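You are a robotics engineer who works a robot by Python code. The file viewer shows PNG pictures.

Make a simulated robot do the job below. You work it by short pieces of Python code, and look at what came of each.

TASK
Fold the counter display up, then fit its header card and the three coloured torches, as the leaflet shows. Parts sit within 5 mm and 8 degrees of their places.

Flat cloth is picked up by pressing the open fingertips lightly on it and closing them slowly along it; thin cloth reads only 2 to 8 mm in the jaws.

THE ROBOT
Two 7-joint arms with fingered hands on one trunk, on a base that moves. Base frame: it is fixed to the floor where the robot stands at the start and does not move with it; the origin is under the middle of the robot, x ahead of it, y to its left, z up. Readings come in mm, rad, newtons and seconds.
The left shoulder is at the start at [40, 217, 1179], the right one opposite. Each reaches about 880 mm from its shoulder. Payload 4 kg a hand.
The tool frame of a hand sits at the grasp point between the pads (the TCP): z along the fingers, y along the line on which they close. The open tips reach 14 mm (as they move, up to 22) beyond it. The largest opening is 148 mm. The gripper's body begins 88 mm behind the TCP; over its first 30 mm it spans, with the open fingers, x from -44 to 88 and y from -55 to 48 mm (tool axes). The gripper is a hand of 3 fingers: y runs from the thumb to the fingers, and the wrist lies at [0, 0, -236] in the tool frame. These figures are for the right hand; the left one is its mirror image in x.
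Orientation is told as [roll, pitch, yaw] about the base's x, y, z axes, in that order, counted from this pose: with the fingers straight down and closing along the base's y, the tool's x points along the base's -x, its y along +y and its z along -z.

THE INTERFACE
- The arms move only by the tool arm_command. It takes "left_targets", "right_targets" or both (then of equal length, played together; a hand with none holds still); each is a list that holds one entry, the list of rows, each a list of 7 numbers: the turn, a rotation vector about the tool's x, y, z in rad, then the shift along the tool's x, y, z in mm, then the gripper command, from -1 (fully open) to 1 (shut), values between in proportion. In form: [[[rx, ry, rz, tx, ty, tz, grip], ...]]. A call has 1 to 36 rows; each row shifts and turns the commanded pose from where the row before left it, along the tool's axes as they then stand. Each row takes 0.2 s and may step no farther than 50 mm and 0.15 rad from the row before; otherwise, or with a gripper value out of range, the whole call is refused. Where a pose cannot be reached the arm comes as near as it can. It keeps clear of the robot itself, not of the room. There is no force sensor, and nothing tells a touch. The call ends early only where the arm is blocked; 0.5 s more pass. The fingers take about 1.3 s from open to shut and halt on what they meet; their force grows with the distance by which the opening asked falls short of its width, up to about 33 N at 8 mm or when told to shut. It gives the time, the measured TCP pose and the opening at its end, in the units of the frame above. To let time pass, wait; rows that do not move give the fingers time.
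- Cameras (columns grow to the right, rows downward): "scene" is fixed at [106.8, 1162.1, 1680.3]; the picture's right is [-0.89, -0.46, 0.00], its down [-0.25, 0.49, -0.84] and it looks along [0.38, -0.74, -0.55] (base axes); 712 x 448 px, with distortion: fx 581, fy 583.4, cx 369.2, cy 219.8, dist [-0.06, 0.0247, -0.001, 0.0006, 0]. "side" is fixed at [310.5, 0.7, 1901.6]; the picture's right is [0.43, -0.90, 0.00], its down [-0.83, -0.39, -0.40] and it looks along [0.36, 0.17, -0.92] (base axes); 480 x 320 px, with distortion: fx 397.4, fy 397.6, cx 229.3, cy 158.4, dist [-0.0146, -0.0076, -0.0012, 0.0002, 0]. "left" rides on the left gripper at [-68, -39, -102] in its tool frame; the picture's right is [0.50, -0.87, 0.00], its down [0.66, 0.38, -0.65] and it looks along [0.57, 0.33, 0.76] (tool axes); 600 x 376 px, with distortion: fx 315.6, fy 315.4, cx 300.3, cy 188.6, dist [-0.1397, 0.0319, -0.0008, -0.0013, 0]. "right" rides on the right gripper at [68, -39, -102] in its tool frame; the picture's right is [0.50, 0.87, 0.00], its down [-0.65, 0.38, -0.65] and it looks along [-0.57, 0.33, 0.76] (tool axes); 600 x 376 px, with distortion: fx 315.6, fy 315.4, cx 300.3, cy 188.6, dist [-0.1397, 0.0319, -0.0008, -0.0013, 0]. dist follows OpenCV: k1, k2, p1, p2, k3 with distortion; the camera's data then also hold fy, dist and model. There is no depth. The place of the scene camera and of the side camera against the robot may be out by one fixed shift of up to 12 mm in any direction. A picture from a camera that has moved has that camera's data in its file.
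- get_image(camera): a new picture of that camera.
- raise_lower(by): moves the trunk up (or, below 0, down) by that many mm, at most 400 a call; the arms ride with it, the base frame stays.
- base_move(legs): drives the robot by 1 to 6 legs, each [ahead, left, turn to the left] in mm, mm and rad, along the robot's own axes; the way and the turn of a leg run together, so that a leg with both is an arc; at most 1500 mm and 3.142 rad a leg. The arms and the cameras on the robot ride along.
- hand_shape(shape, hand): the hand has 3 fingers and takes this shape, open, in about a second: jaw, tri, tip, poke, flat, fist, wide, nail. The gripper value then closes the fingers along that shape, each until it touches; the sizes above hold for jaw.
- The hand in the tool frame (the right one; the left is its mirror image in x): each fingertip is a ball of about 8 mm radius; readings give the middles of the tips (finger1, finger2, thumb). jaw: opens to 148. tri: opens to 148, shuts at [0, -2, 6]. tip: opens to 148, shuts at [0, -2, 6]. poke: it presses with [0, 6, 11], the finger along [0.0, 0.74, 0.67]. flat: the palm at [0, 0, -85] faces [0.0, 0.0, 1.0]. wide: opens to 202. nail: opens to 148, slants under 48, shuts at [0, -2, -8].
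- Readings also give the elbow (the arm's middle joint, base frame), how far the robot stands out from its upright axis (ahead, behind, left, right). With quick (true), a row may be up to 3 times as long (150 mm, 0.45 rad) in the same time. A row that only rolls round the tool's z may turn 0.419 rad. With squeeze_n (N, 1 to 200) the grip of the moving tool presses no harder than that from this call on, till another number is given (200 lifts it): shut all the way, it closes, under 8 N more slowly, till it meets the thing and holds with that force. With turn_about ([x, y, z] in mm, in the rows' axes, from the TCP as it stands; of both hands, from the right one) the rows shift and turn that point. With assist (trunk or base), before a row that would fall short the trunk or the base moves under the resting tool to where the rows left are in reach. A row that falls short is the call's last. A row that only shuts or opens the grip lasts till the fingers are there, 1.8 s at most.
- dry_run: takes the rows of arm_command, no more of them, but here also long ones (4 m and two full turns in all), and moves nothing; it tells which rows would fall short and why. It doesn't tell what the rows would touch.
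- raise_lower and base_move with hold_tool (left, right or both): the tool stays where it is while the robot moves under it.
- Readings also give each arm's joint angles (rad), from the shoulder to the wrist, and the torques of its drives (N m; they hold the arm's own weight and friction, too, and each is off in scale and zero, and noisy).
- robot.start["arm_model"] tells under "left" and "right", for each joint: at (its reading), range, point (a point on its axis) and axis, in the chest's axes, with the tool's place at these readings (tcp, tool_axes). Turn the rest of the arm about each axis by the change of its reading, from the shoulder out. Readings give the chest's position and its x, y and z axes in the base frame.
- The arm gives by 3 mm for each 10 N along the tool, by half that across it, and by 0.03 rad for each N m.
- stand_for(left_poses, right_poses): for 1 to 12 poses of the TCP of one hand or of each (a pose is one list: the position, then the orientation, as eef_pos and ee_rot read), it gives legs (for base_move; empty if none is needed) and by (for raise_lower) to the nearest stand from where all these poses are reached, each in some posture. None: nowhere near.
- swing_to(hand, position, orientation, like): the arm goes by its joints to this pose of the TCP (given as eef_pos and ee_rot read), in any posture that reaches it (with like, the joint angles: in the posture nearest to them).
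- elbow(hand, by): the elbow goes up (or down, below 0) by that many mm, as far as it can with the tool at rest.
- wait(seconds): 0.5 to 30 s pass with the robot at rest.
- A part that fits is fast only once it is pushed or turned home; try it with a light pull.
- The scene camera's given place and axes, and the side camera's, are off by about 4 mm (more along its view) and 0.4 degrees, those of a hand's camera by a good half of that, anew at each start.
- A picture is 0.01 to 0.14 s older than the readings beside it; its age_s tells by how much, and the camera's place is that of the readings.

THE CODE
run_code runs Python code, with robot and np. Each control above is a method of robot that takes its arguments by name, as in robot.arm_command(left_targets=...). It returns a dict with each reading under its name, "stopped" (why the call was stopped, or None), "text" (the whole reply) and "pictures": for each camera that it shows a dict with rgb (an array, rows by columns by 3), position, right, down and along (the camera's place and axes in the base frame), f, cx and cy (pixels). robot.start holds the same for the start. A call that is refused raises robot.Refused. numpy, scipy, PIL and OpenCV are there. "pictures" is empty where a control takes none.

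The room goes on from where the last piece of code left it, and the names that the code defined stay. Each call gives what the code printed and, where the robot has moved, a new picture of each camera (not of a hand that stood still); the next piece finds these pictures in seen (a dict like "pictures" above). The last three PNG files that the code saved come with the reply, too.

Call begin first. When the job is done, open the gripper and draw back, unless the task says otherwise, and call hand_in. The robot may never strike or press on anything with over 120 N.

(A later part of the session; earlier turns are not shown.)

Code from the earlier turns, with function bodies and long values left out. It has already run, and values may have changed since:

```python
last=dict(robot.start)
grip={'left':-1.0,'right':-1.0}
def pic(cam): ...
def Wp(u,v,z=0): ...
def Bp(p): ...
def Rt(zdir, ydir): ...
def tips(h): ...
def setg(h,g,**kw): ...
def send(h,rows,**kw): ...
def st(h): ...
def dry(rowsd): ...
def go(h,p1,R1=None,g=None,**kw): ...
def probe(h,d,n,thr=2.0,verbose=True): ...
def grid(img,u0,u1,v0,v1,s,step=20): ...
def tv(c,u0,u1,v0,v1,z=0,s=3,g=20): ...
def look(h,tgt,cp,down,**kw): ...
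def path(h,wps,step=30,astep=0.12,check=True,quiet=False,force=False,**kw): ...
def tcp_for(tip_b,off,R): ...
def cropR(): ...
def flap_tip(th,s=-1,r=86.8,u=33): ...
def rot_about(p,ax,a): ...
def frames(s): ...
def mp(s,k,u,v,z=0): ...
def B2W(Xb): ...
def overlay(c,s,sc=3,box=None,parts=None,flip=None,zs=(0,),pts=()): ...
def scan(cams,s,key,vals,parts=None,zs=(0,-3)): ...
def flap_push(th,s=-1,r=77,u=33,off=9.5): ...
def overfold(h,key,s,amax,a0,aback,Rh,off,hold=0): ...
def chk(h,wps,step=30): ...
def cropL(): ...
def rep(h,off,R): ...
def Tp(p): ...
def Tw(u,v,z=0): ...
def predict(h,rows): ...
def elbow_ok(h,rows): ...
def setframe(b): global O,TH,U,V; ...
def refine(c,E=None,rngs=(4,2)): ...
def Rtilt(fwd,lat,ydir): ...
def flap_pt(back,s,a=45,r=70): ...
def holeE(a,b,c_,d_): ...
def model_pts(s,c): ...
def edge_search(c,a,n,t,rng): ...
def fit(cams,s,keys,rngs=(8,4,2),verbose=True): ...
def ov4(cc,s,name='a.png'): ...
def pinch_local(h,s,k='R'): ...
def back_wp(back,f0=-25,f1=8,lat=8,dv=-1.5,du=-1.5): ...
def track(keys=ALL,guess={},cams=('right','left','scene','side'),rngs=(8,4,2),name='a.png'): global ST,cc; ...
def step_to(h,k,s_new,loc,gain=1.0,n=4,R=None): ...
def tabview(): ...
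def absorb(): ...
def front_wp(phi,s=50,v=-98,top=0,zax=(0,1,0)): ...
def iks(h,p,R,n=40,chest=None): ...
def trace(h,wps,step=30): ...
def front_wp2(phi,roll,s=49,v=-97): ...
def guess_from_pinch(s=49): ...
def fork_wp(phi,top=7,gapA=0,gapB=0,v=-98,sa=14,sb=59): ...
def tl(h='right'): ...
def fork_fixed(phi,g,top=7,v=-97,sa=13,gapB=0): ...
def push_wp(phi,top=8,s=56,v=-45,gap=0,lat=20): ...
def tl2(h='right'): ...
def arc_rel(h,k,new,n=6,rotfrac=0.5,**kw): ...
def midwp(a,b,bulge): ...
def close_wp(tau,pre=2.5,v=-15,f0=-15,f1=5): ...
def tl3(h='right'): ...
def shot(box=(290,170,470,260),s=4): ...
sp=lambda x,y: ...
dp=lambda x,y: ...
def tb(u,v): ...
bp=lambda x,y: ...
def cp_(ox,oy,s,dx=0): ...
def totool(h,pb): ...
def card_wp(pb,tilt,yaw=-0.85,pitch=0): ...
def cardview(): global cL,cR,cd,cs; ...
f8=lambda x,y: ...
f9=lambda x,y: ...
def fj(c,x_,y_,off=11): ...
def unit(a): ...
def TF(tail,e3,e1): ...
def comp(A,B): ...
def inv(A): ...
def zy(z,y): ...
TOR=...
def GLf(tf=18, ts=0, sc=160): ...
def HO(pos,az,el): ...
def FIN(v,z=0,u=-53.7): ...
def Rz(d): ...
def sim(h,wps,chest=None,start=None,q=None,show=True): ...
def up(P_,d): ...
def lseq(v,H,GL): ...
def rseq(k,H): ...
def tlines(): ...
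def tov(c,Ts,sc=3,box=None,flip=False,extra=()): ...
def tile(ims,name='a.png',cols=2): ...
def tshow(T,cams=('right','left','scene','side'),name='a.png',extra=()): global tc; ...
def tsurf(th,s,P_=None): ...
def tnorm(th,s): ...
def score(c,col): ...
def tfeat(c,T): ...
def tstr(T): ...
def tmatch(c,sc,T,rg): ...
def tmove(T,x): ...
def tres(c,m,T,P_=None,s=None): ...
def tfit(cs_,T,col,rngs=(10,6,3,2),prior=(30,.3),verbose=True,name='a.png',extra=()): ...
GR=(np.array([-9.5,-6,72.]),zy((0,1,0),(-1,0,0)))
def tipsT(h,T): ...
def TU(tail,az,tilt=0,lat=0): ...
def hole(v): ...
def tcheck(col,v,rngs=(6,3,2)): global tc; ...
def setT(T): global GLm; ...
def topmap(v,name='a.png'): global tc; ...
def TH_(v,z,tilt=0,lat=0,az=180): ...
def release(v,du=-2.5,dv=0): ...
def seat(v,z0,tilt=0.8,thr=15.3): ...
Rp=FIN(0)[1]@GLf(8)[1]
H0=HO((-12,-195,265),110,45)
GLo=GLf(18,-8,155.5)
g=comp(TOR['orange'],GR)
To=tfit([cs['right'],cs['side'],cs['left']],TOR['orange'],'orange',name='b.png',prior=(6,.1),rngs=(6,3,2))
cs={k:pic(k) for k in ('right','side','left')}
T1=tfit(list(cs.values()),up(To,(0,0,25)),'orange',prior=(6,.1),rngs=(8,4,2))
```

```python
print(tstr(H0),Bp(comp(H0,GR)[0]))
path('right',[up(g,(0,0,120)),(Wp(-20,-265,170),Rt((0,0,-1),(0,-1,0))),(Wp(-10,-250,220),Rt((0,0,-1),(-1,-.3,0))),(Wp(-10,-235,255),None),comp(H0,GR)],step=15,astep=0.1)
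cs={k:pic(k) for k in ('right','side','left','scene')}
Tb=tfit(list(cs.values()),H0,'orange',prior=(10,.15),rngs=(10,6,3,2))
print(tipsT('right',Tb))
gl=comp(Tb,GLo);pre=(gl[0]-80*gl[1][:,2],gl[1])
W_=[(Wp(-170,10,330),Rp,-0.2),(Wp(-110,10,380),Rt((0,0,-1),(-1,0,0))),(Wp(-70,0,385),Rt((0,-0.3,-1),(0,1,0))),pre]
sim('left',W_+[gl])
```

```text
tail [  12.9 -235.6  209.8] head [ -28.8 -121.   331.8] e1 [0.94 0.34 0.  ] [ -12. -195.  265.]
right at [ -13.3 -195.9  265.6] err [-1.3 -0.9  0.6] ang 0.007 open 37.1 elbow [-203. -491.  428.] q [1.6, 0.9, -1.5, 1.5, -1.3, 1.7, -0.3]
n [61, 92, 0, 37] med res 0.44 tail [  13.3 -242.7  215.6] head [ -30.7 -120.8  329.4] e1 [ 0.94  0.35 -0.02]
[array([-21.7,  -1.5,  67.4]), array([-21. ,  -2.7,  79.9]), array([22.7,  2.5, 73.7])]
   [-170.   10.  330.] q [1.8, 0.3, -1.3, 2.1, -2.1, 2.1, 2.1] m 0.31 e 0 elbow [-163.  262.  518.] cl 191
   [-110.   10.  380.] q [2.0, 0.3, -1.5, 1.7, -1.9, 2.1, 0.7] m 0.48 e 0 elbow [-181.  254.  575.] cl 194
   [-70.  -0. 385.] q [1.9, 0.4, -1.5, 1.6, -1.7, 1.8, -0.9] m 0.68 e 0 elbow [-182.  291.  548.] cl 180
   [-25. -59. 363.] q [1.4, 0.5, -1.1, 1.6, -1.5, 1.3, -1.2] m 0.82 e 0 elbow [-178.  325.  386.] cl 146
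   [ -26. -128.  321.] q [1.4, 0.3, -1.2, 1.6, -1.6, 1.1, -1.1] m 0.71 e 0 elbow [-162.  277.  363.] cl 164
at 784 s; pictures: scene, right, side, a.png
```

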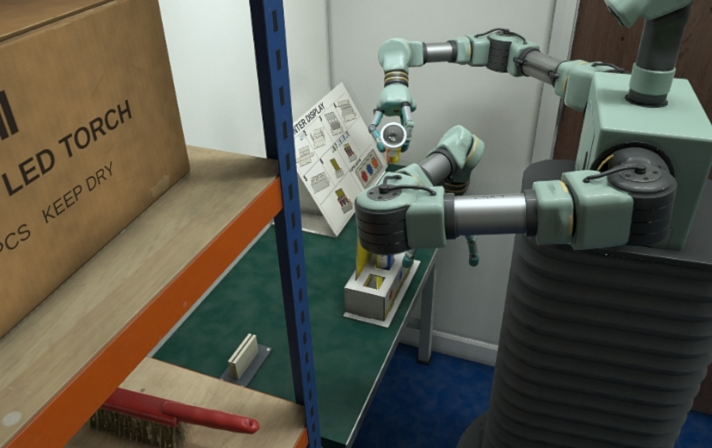

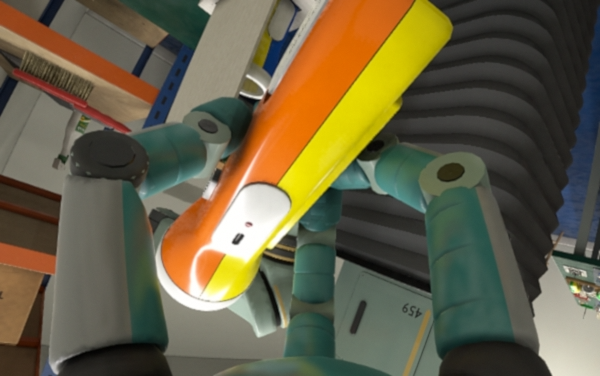

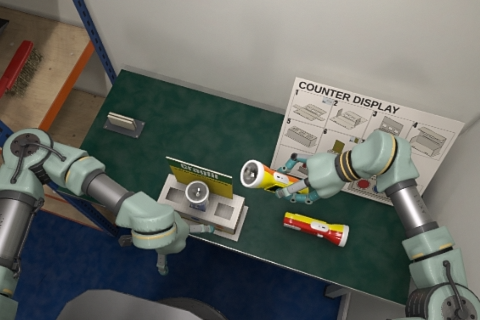

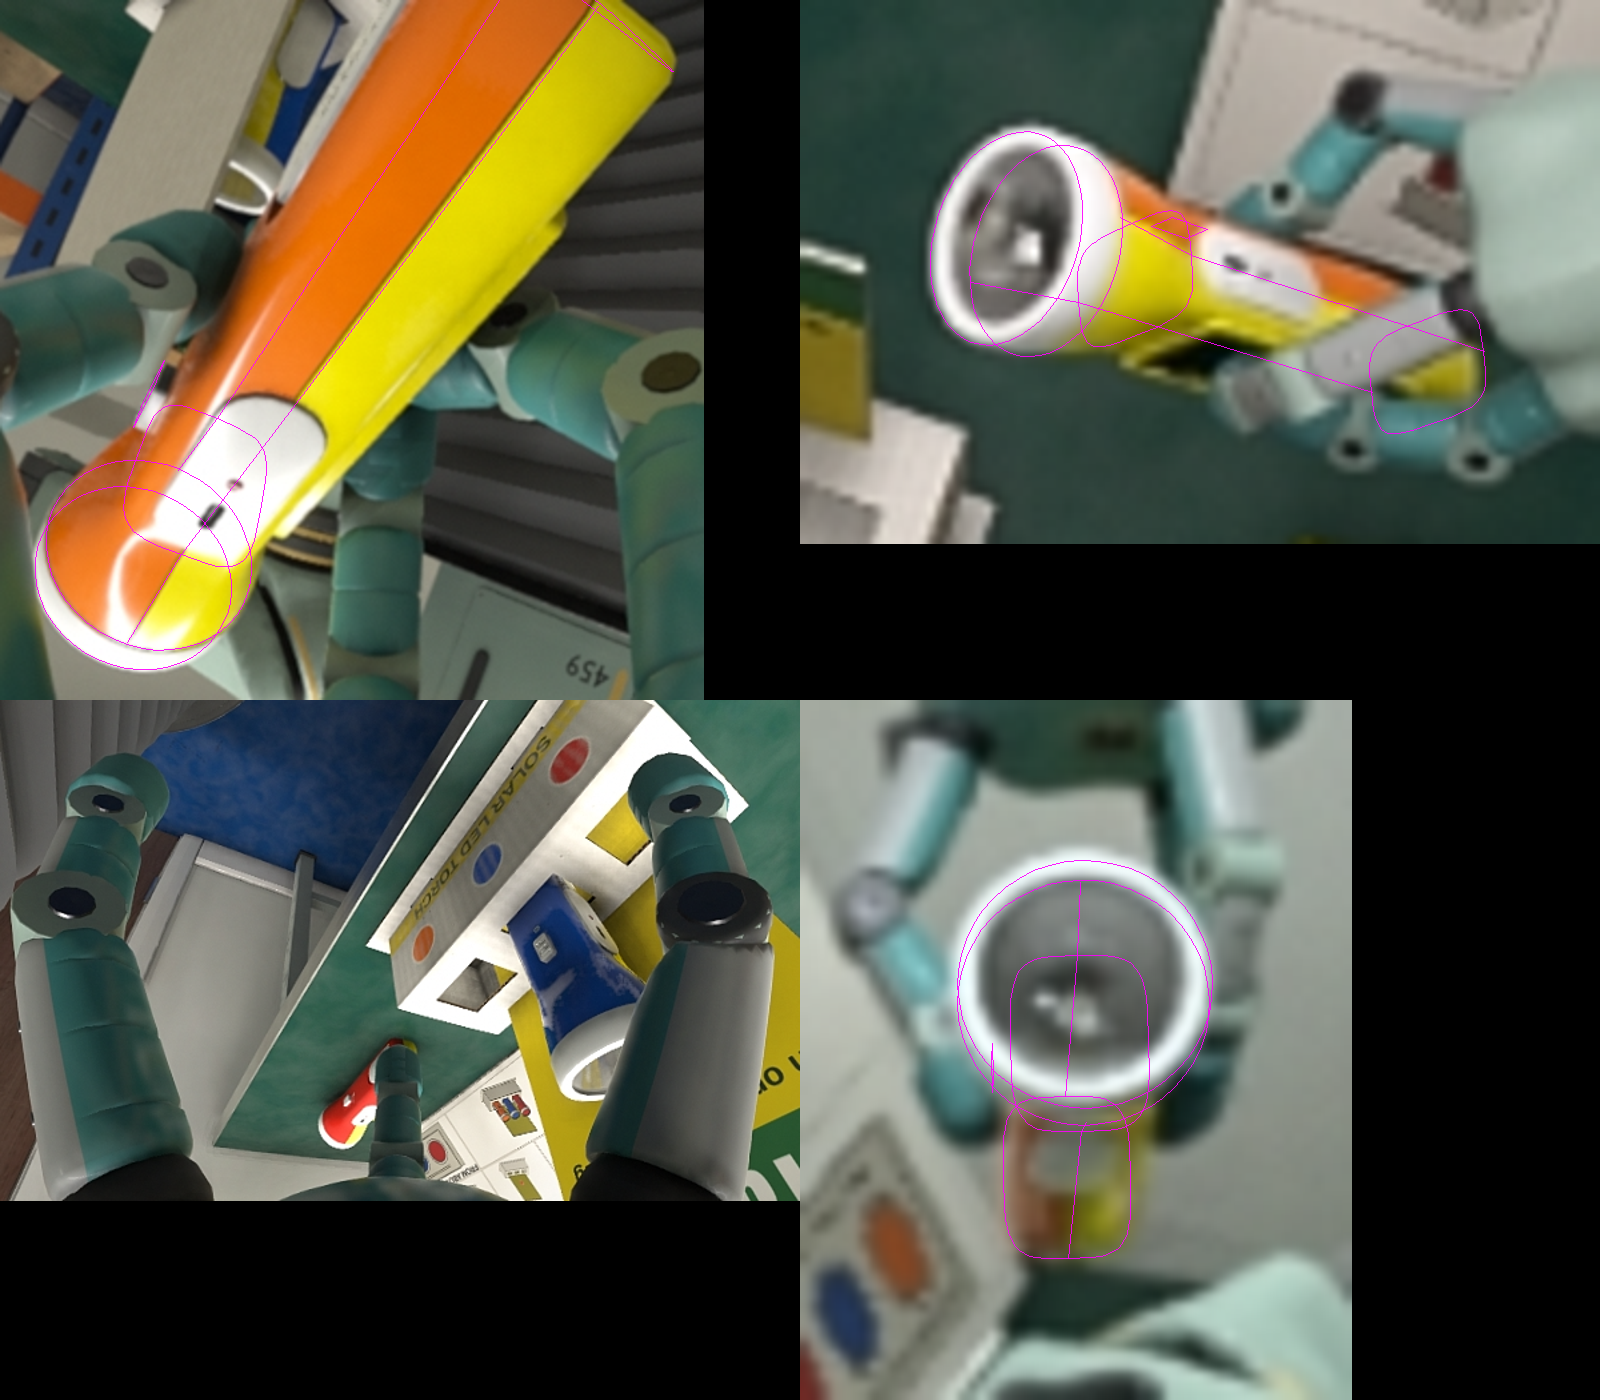

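```python
path('left',W_,step=20,astep=0.12)
cs={k:pic(k) for k in ('right','side','left','scene')}
Tb=tfit(list(cs.values()),Tb,'orange',prior=(10,.15),rngs=(8,4,2))
gl=comp(Tb,GLo)
path('left',[(gl[0]-40*gl[1][:,2],gl[1])],step=10)
cs={k:pic(k) for k in ('right','side','left','scene')}
Tb=tfit(list(cs.values()),Tb,'orange',prior=(10,.15),rngs=(8,4,2),name='b.png')
print(tipsT('left',Tb))
```

```text
left at [-24.8 -59.1 362.7] err [ 0.5  0.1 -0. ] ang 0.007 open 88.2 elbow [-187.  352.  388.] q [1.4, 0.5, -1.1, 1.6, -1.5, 1.2, -1.2]
n [62, 91, 41, 5] med res 0.57 tail [  13.3 -244.6  213.1] head [ -29.7 -123.4  328.1] e1 [ 0.94  0.35 -0.02]
left at [-25.  -97.3 340.9] err [-0.3 -1.1  0. ] ang 0.006 open 88.2 elbow [-176.  322.  379.] q [1.4, 0.4, -1.2, 1.6, -1.6, 1.2, -1.1]
n [57, 85, 54, 24] med res 0.68 tail [  14.5 -247.6  212.6] head [ -28.8 -125.7  326.6] e1 [ 0.94  0.34 -0.  ]
[array([ 61.1,   7.6, 179.9]), array([-16.6,  49.2, 198.5]), array([-10.2, -40.2, 208.4])]
at 795 s; pictures: scene, left, side, a.png, b.png
```

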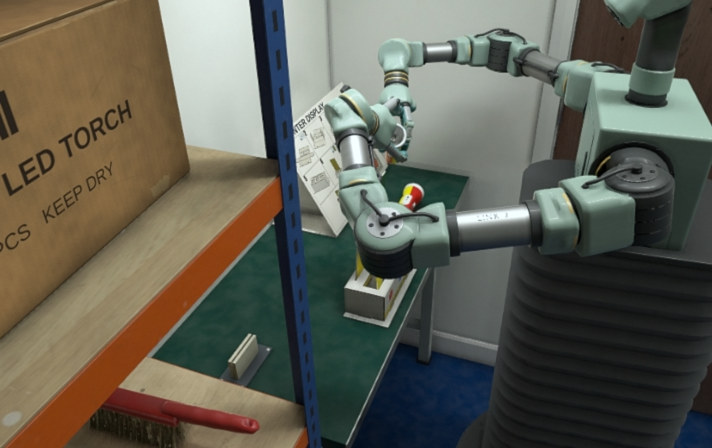

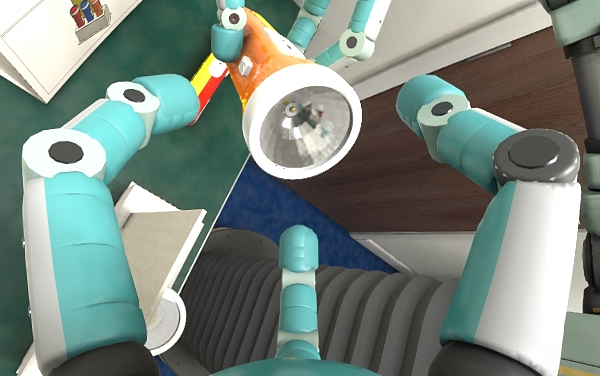

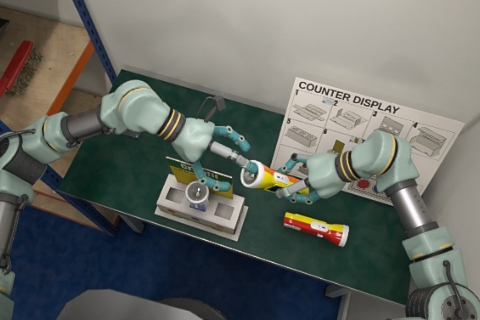

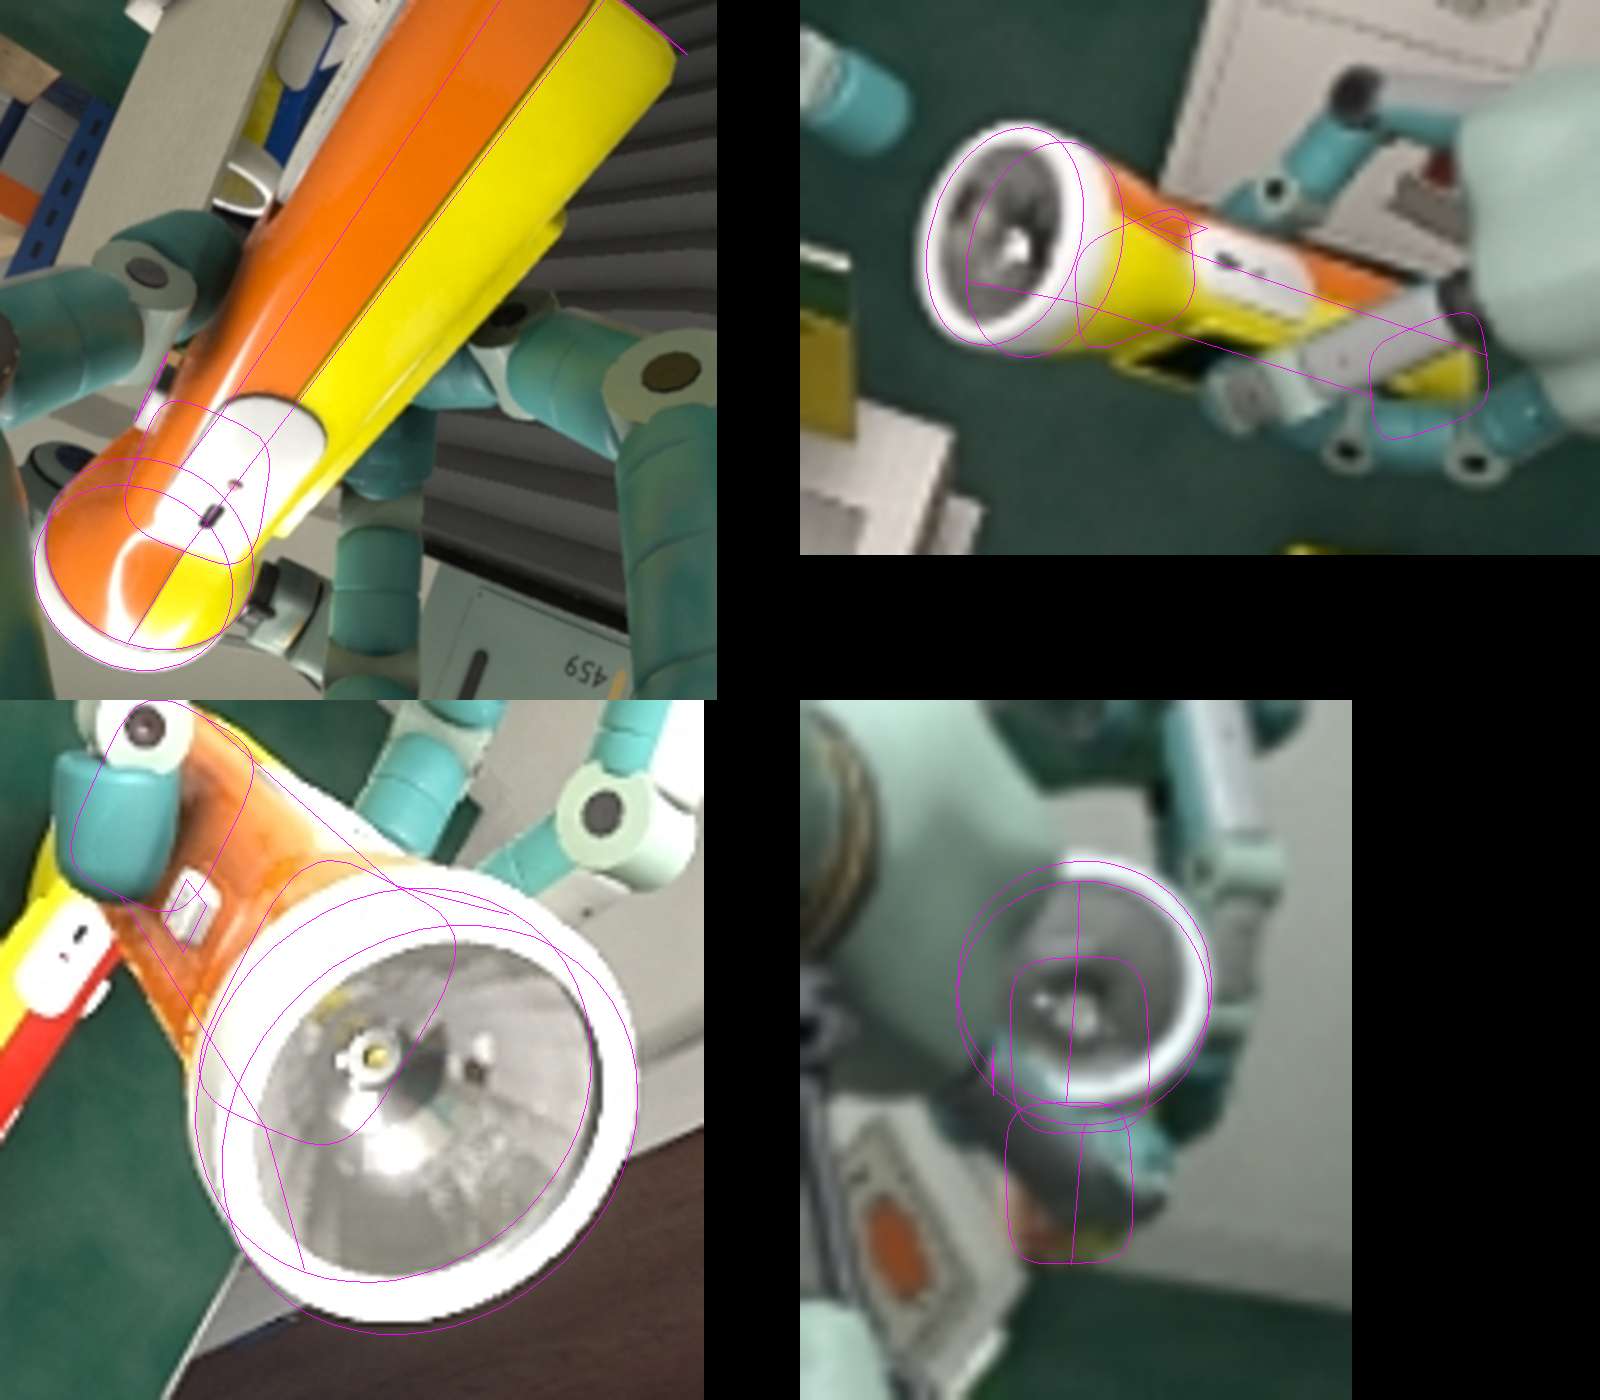

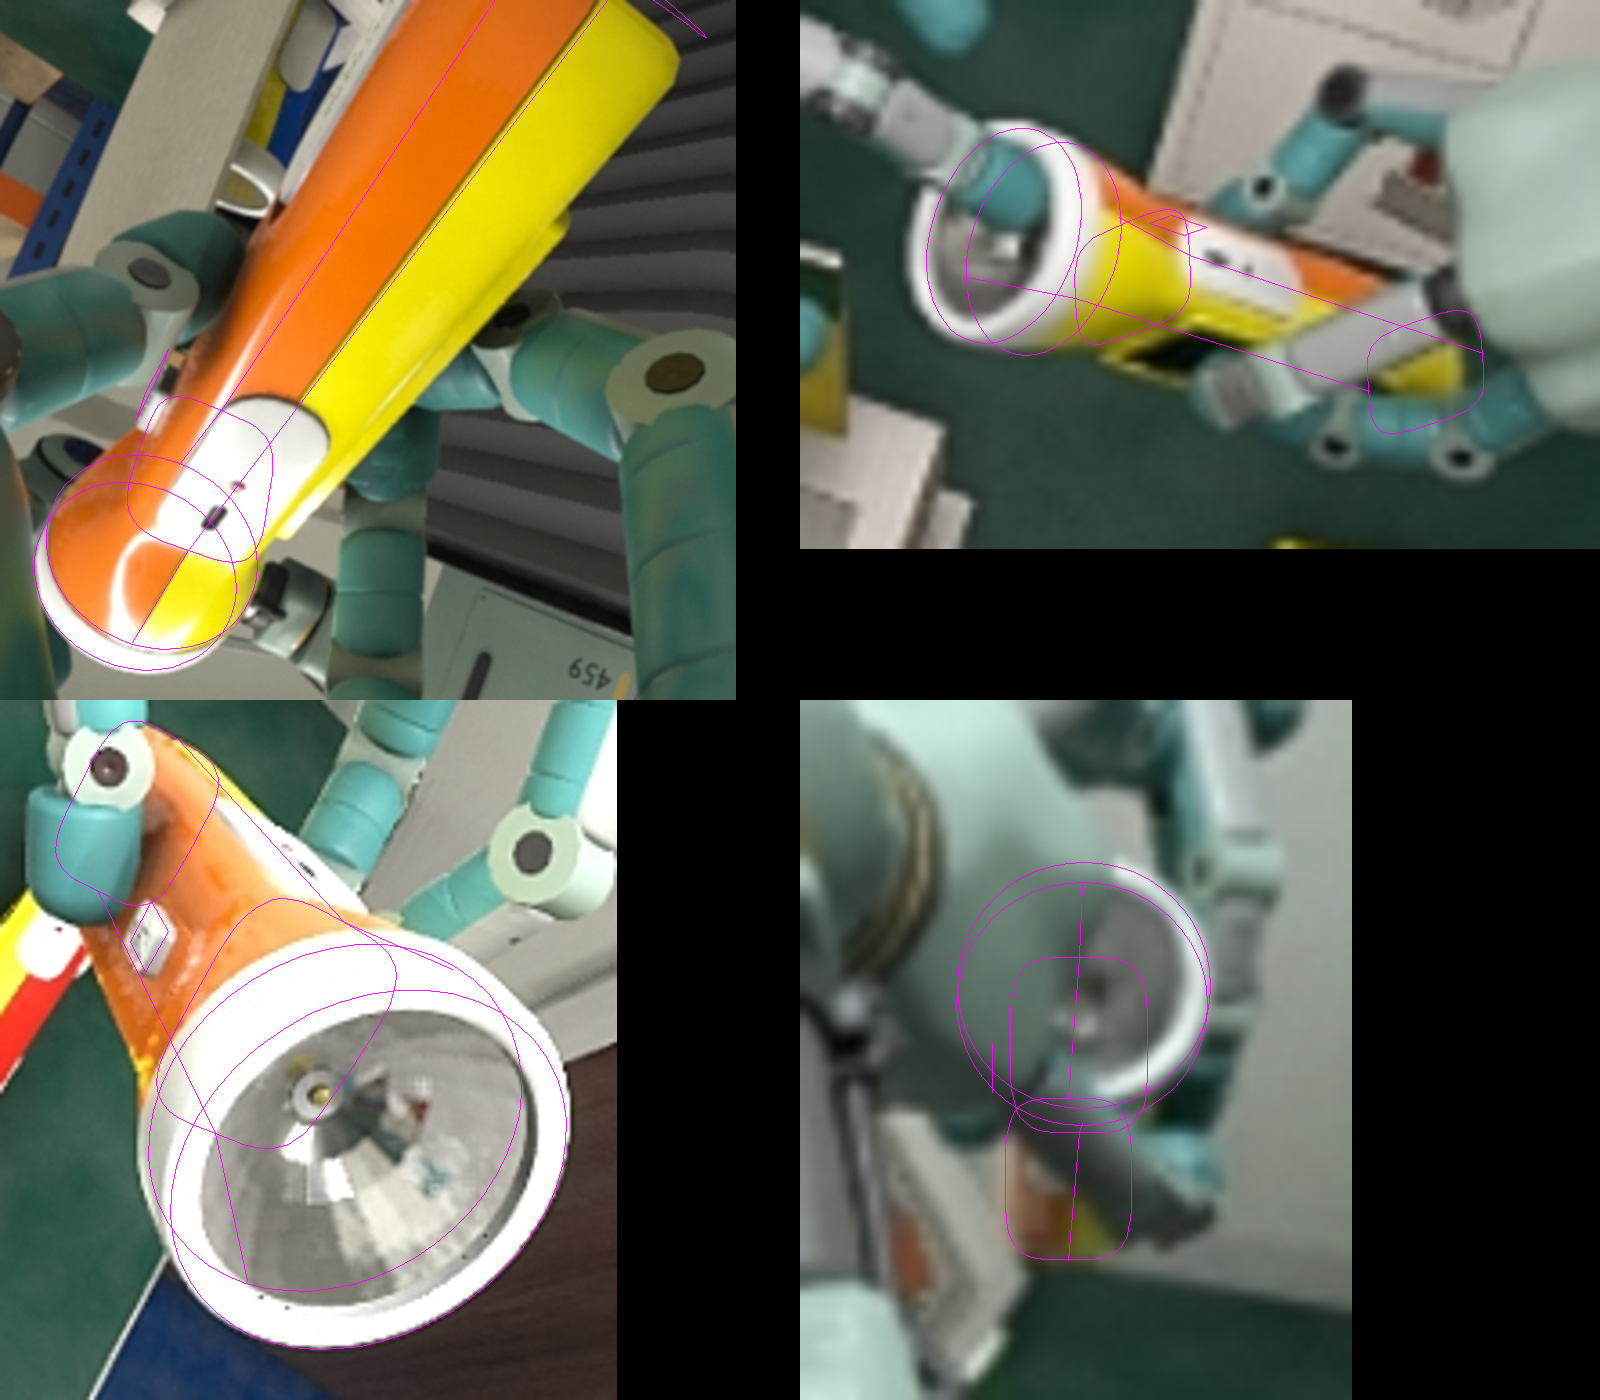

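```python
Tb2=(Tb[0]+Tb[1][:,2]*2.5,Tb[1])
gl=comp(Tb2,GLo)
path('left',[gl],step=8)
setg('left',0.1)
t=tipsT('left',Tb2);print(t,[round(float(np.hypot(a[0],a[1])),1) for a in t])
cs={k:pic(k) for k in ('right','side','left','scene')}
T2=tfit(list(cs.values()),Tb2,'orange',prior=(10,.15),rngs=(6,3,2))
t=tipsT('left',T2);print(t,[round(float(np.hypot(a[0],a[1])),1) for a in t])
```

```text
left at [ -25.5 -131.7  320.8] err [-0.4 -0.9  0.6] ang 0.008 open 88.2 elbow [-171.  295.  367.] q [1.4, 0.3, -1.2, 1.6, -1.6, 1.1, -1.1]
[array([ 39. ,  -0.6, 142.9]), array([-22.4,  34.6, 158.1]), array([-17.9, -36.1, 166. ])] [39.0, 41.2, 40.3]
n [70, 78, 41, 28] med res 0.59 tail [  12.4 -244.5  212.6] head [ -30.3 -123.5  327.8] e1 [ 0.94  0.34 -0.01]
[array([ 39.7,  -2. , 142.7]), array([-21.4,  33.8, 157.6]), array([-17.5, -36.9, 166.1])] [39.8, 40.0, 40.8]
at 798 s; pictures: scene, left, side, a.png
```

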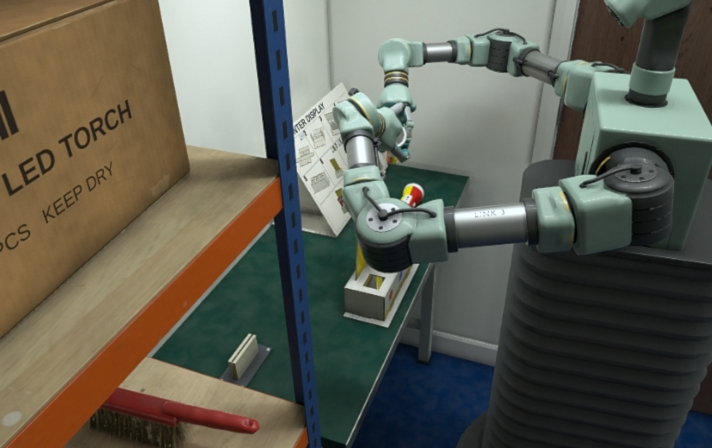

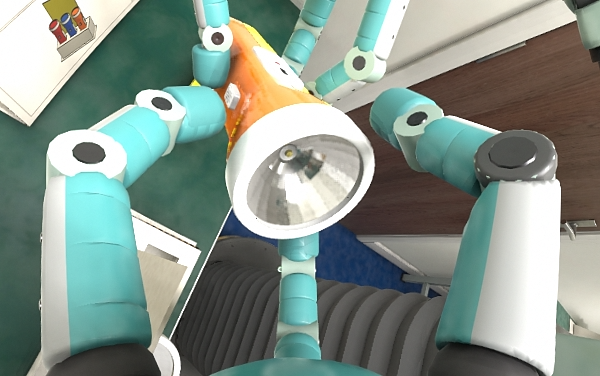

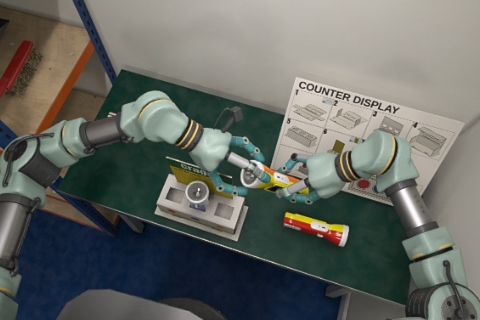

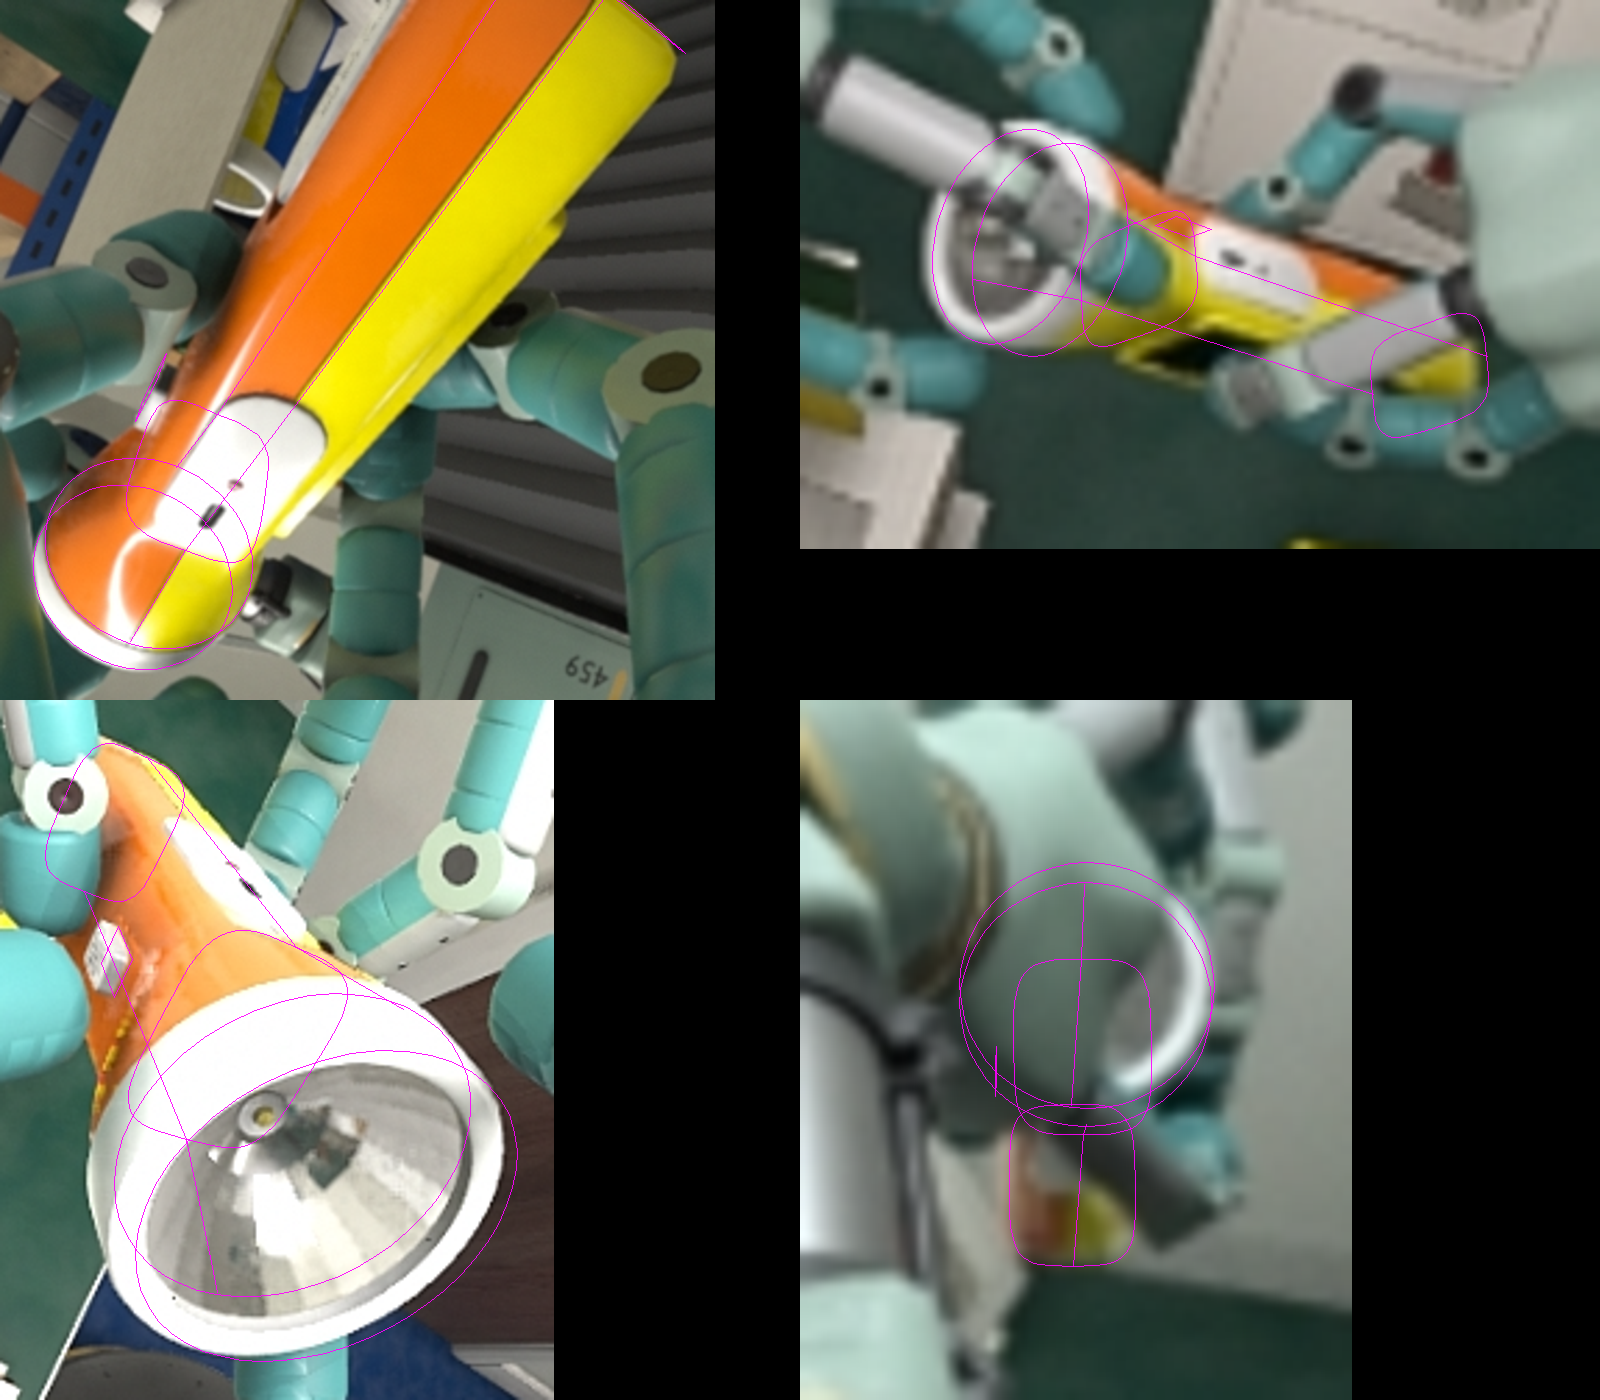

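```python
send('left',[[0,0,0,-0.75,1.3,0,0.1]])
for gg in (0.25,0.4,1):
    setg('left',gg);t=tipsT('left',T2);print(gg,last['left_opening'],t,[round(float(np.hypot(a[0],a[1])),1) for a in t])
st('left');st('right')
cs={k:pic(k) for k in ('right','side','left','scene')}
T3=tfit(list(cs.values()),T2,'orange',prior=(10,.15),rngs=(6,3,2))
```

```text
0.25 56.3 [array([ 36.3,  -2.4, 144.2]), array([-16.7,  27.4, 156.3]), array([-13.8, -33.4, 164.8])] [36.4, 32.1, 36.1]
0.4 51.1 [array([ 30.4,   0. , 145.6]), array([-15. ,  26.3, 156.1]), array([-13.5, -27.7, 163.8])] [30.4, 30.3, 30.8]
1 51.3 [array([ 30.4,  -0.1, 145.4]), array([-15. ,  26.3, 155.9]), array([-13.5, -27.8, 163.5])] [30.4, 30.3, 30.9]
left at [ -24.7 -131.8  319. ] err [-0.7 -1.5 -0.3] ang 0.007 open 51.3 elbow [-170.  298.  368.] q [1.4, 0.3, -1.2, 1.6, -1.6, 1.1, -1.1]
right at [ -11.4 -196.6  266.2] err [ 0.6 -1.6  1.2] ang 0.004 open 37.1 elbow [-205. -492.  430.] q [1.6, 0.9, -1.5, 1.5, -1.3, 1.7, -0.3]
n [59, 77, 38, 27] med res 0.57 tail [  13.2 -247.4  214.1] head [ -28.  -123.1  326.3] e1 [ 0.94  0.33 -0.02]
at 800 s; pictures: scene, left, side, a.png
```

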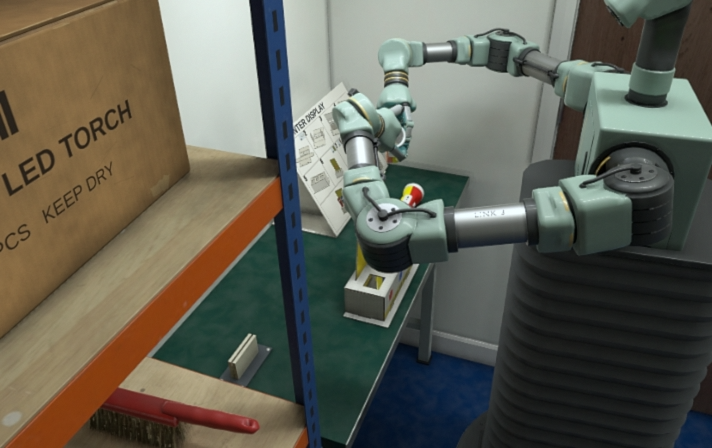

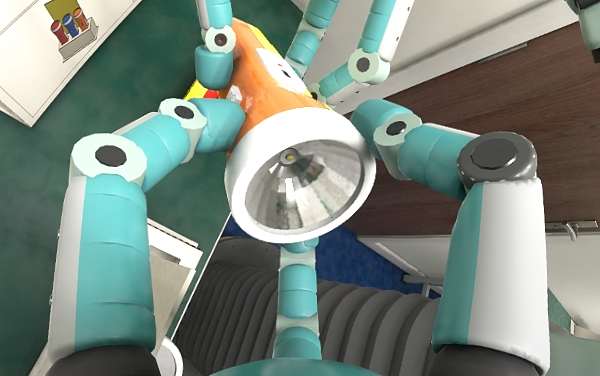

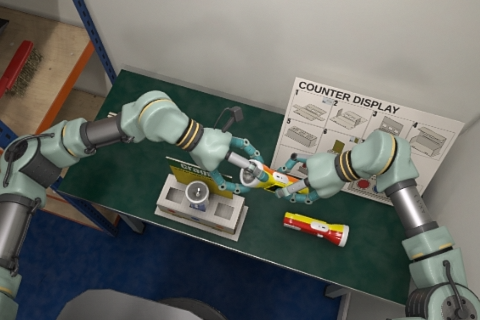

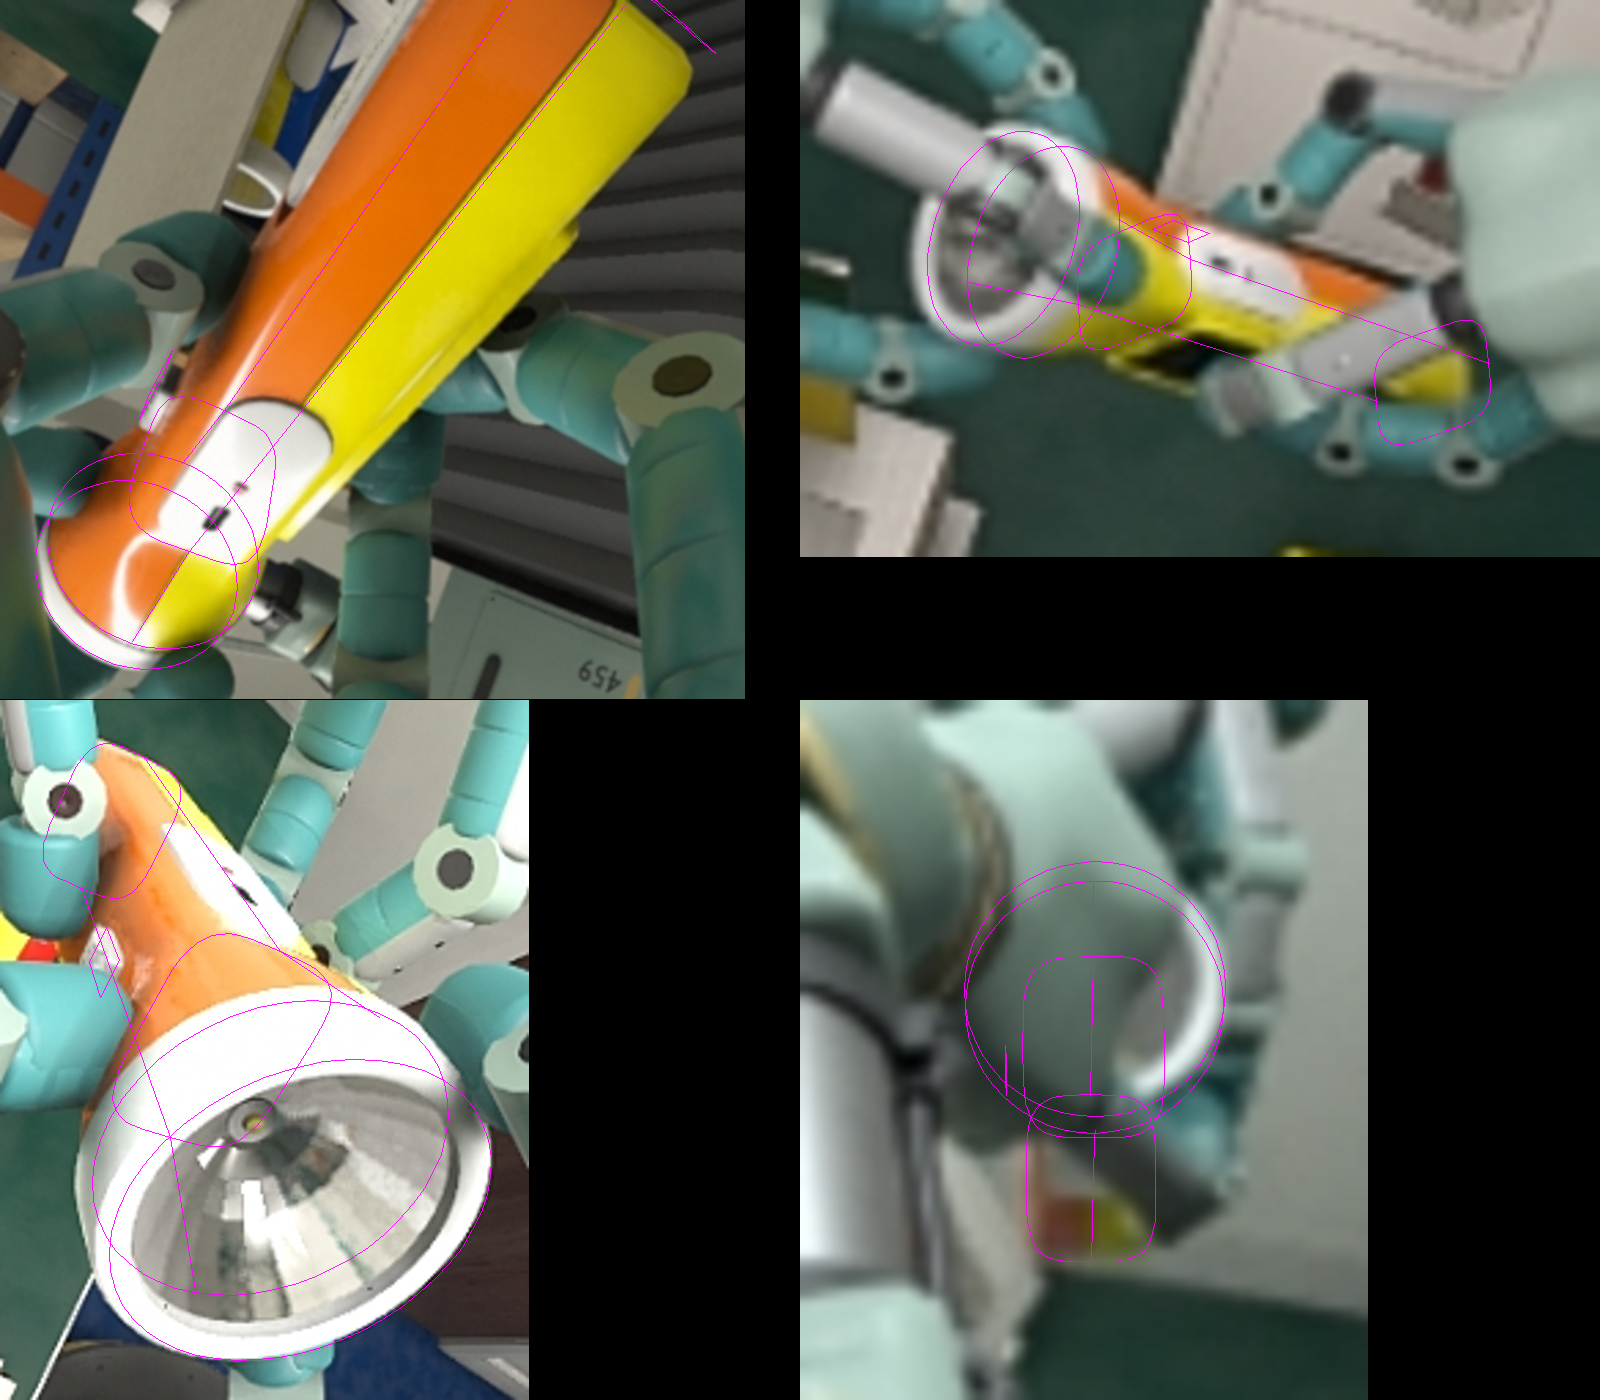

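```python
for gg in (0.4,0.2,0.0):
    setg('right',gg);print(gg,last['right_opening'],last['left_opening'])
cs={k:pic(k) for k in ('right','side','left','scene')}
T4=tfit(list(cs.values()),T3,'orange',prior=(10,.15),rngs=(8,4,2),name=None)
print(tipsT('right',T4))
send('right',[[0,0,0,0,0,-10,0.0]]*7)
cs={k:pic(k) for k in ('right','side','left','scene')}
T4=tfit(list(cs.values()),T4,'orange',prior=(10,.15),rngs=(8,4,2))
print(tipsT('left',T4));st('left');st('right')
```

```text
0.4 43.2 51.4
0.2 59.3 51.4
0.0 73.1 51.4
n [73, 95, 42, 35] med res 0.61 tail [  11.4 -245.7  213. ] head [ -27.  -121.9  326.8] e1 [ 0.94  0.33 -0.04]
[array([-30.9,   6.2,  36.5]), array([-33.3,   2.7, 114. ]), array([35. ,  3.3, 78.3])]
n [72, 104, 54, 26] med res 0.76 tail [  11.5 -245.1  213. ] head [ -26.  -121.5  327.4] e1 [ 0.95  0.32 -0.04]
[array([ 27.3,  -1.3, 146.5]), array([-18.1,  27.1, 156.2]), array([-17.3, -28.8, 163.1])]
left at [ -23.7 -131.6  319.7] err [ 0.2 -1.3  0.4] ang 0.008 open 51.4 elbow [-167.  300.  366.] q [1.4, 0.3, -1.2, 1.6, -1.6, 1.1, -1.1]
right at [   4.1 -240.5  315.5] err [-0.8  1.   1. ] ang 0.005 open 73.1 elbow [-208. -492.  455.] q [1.7, 0.9, -1.6, 1.3, -1.4, 1.9, -0.5]
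at 805 s; pictures: scene, right, side, a.png
```

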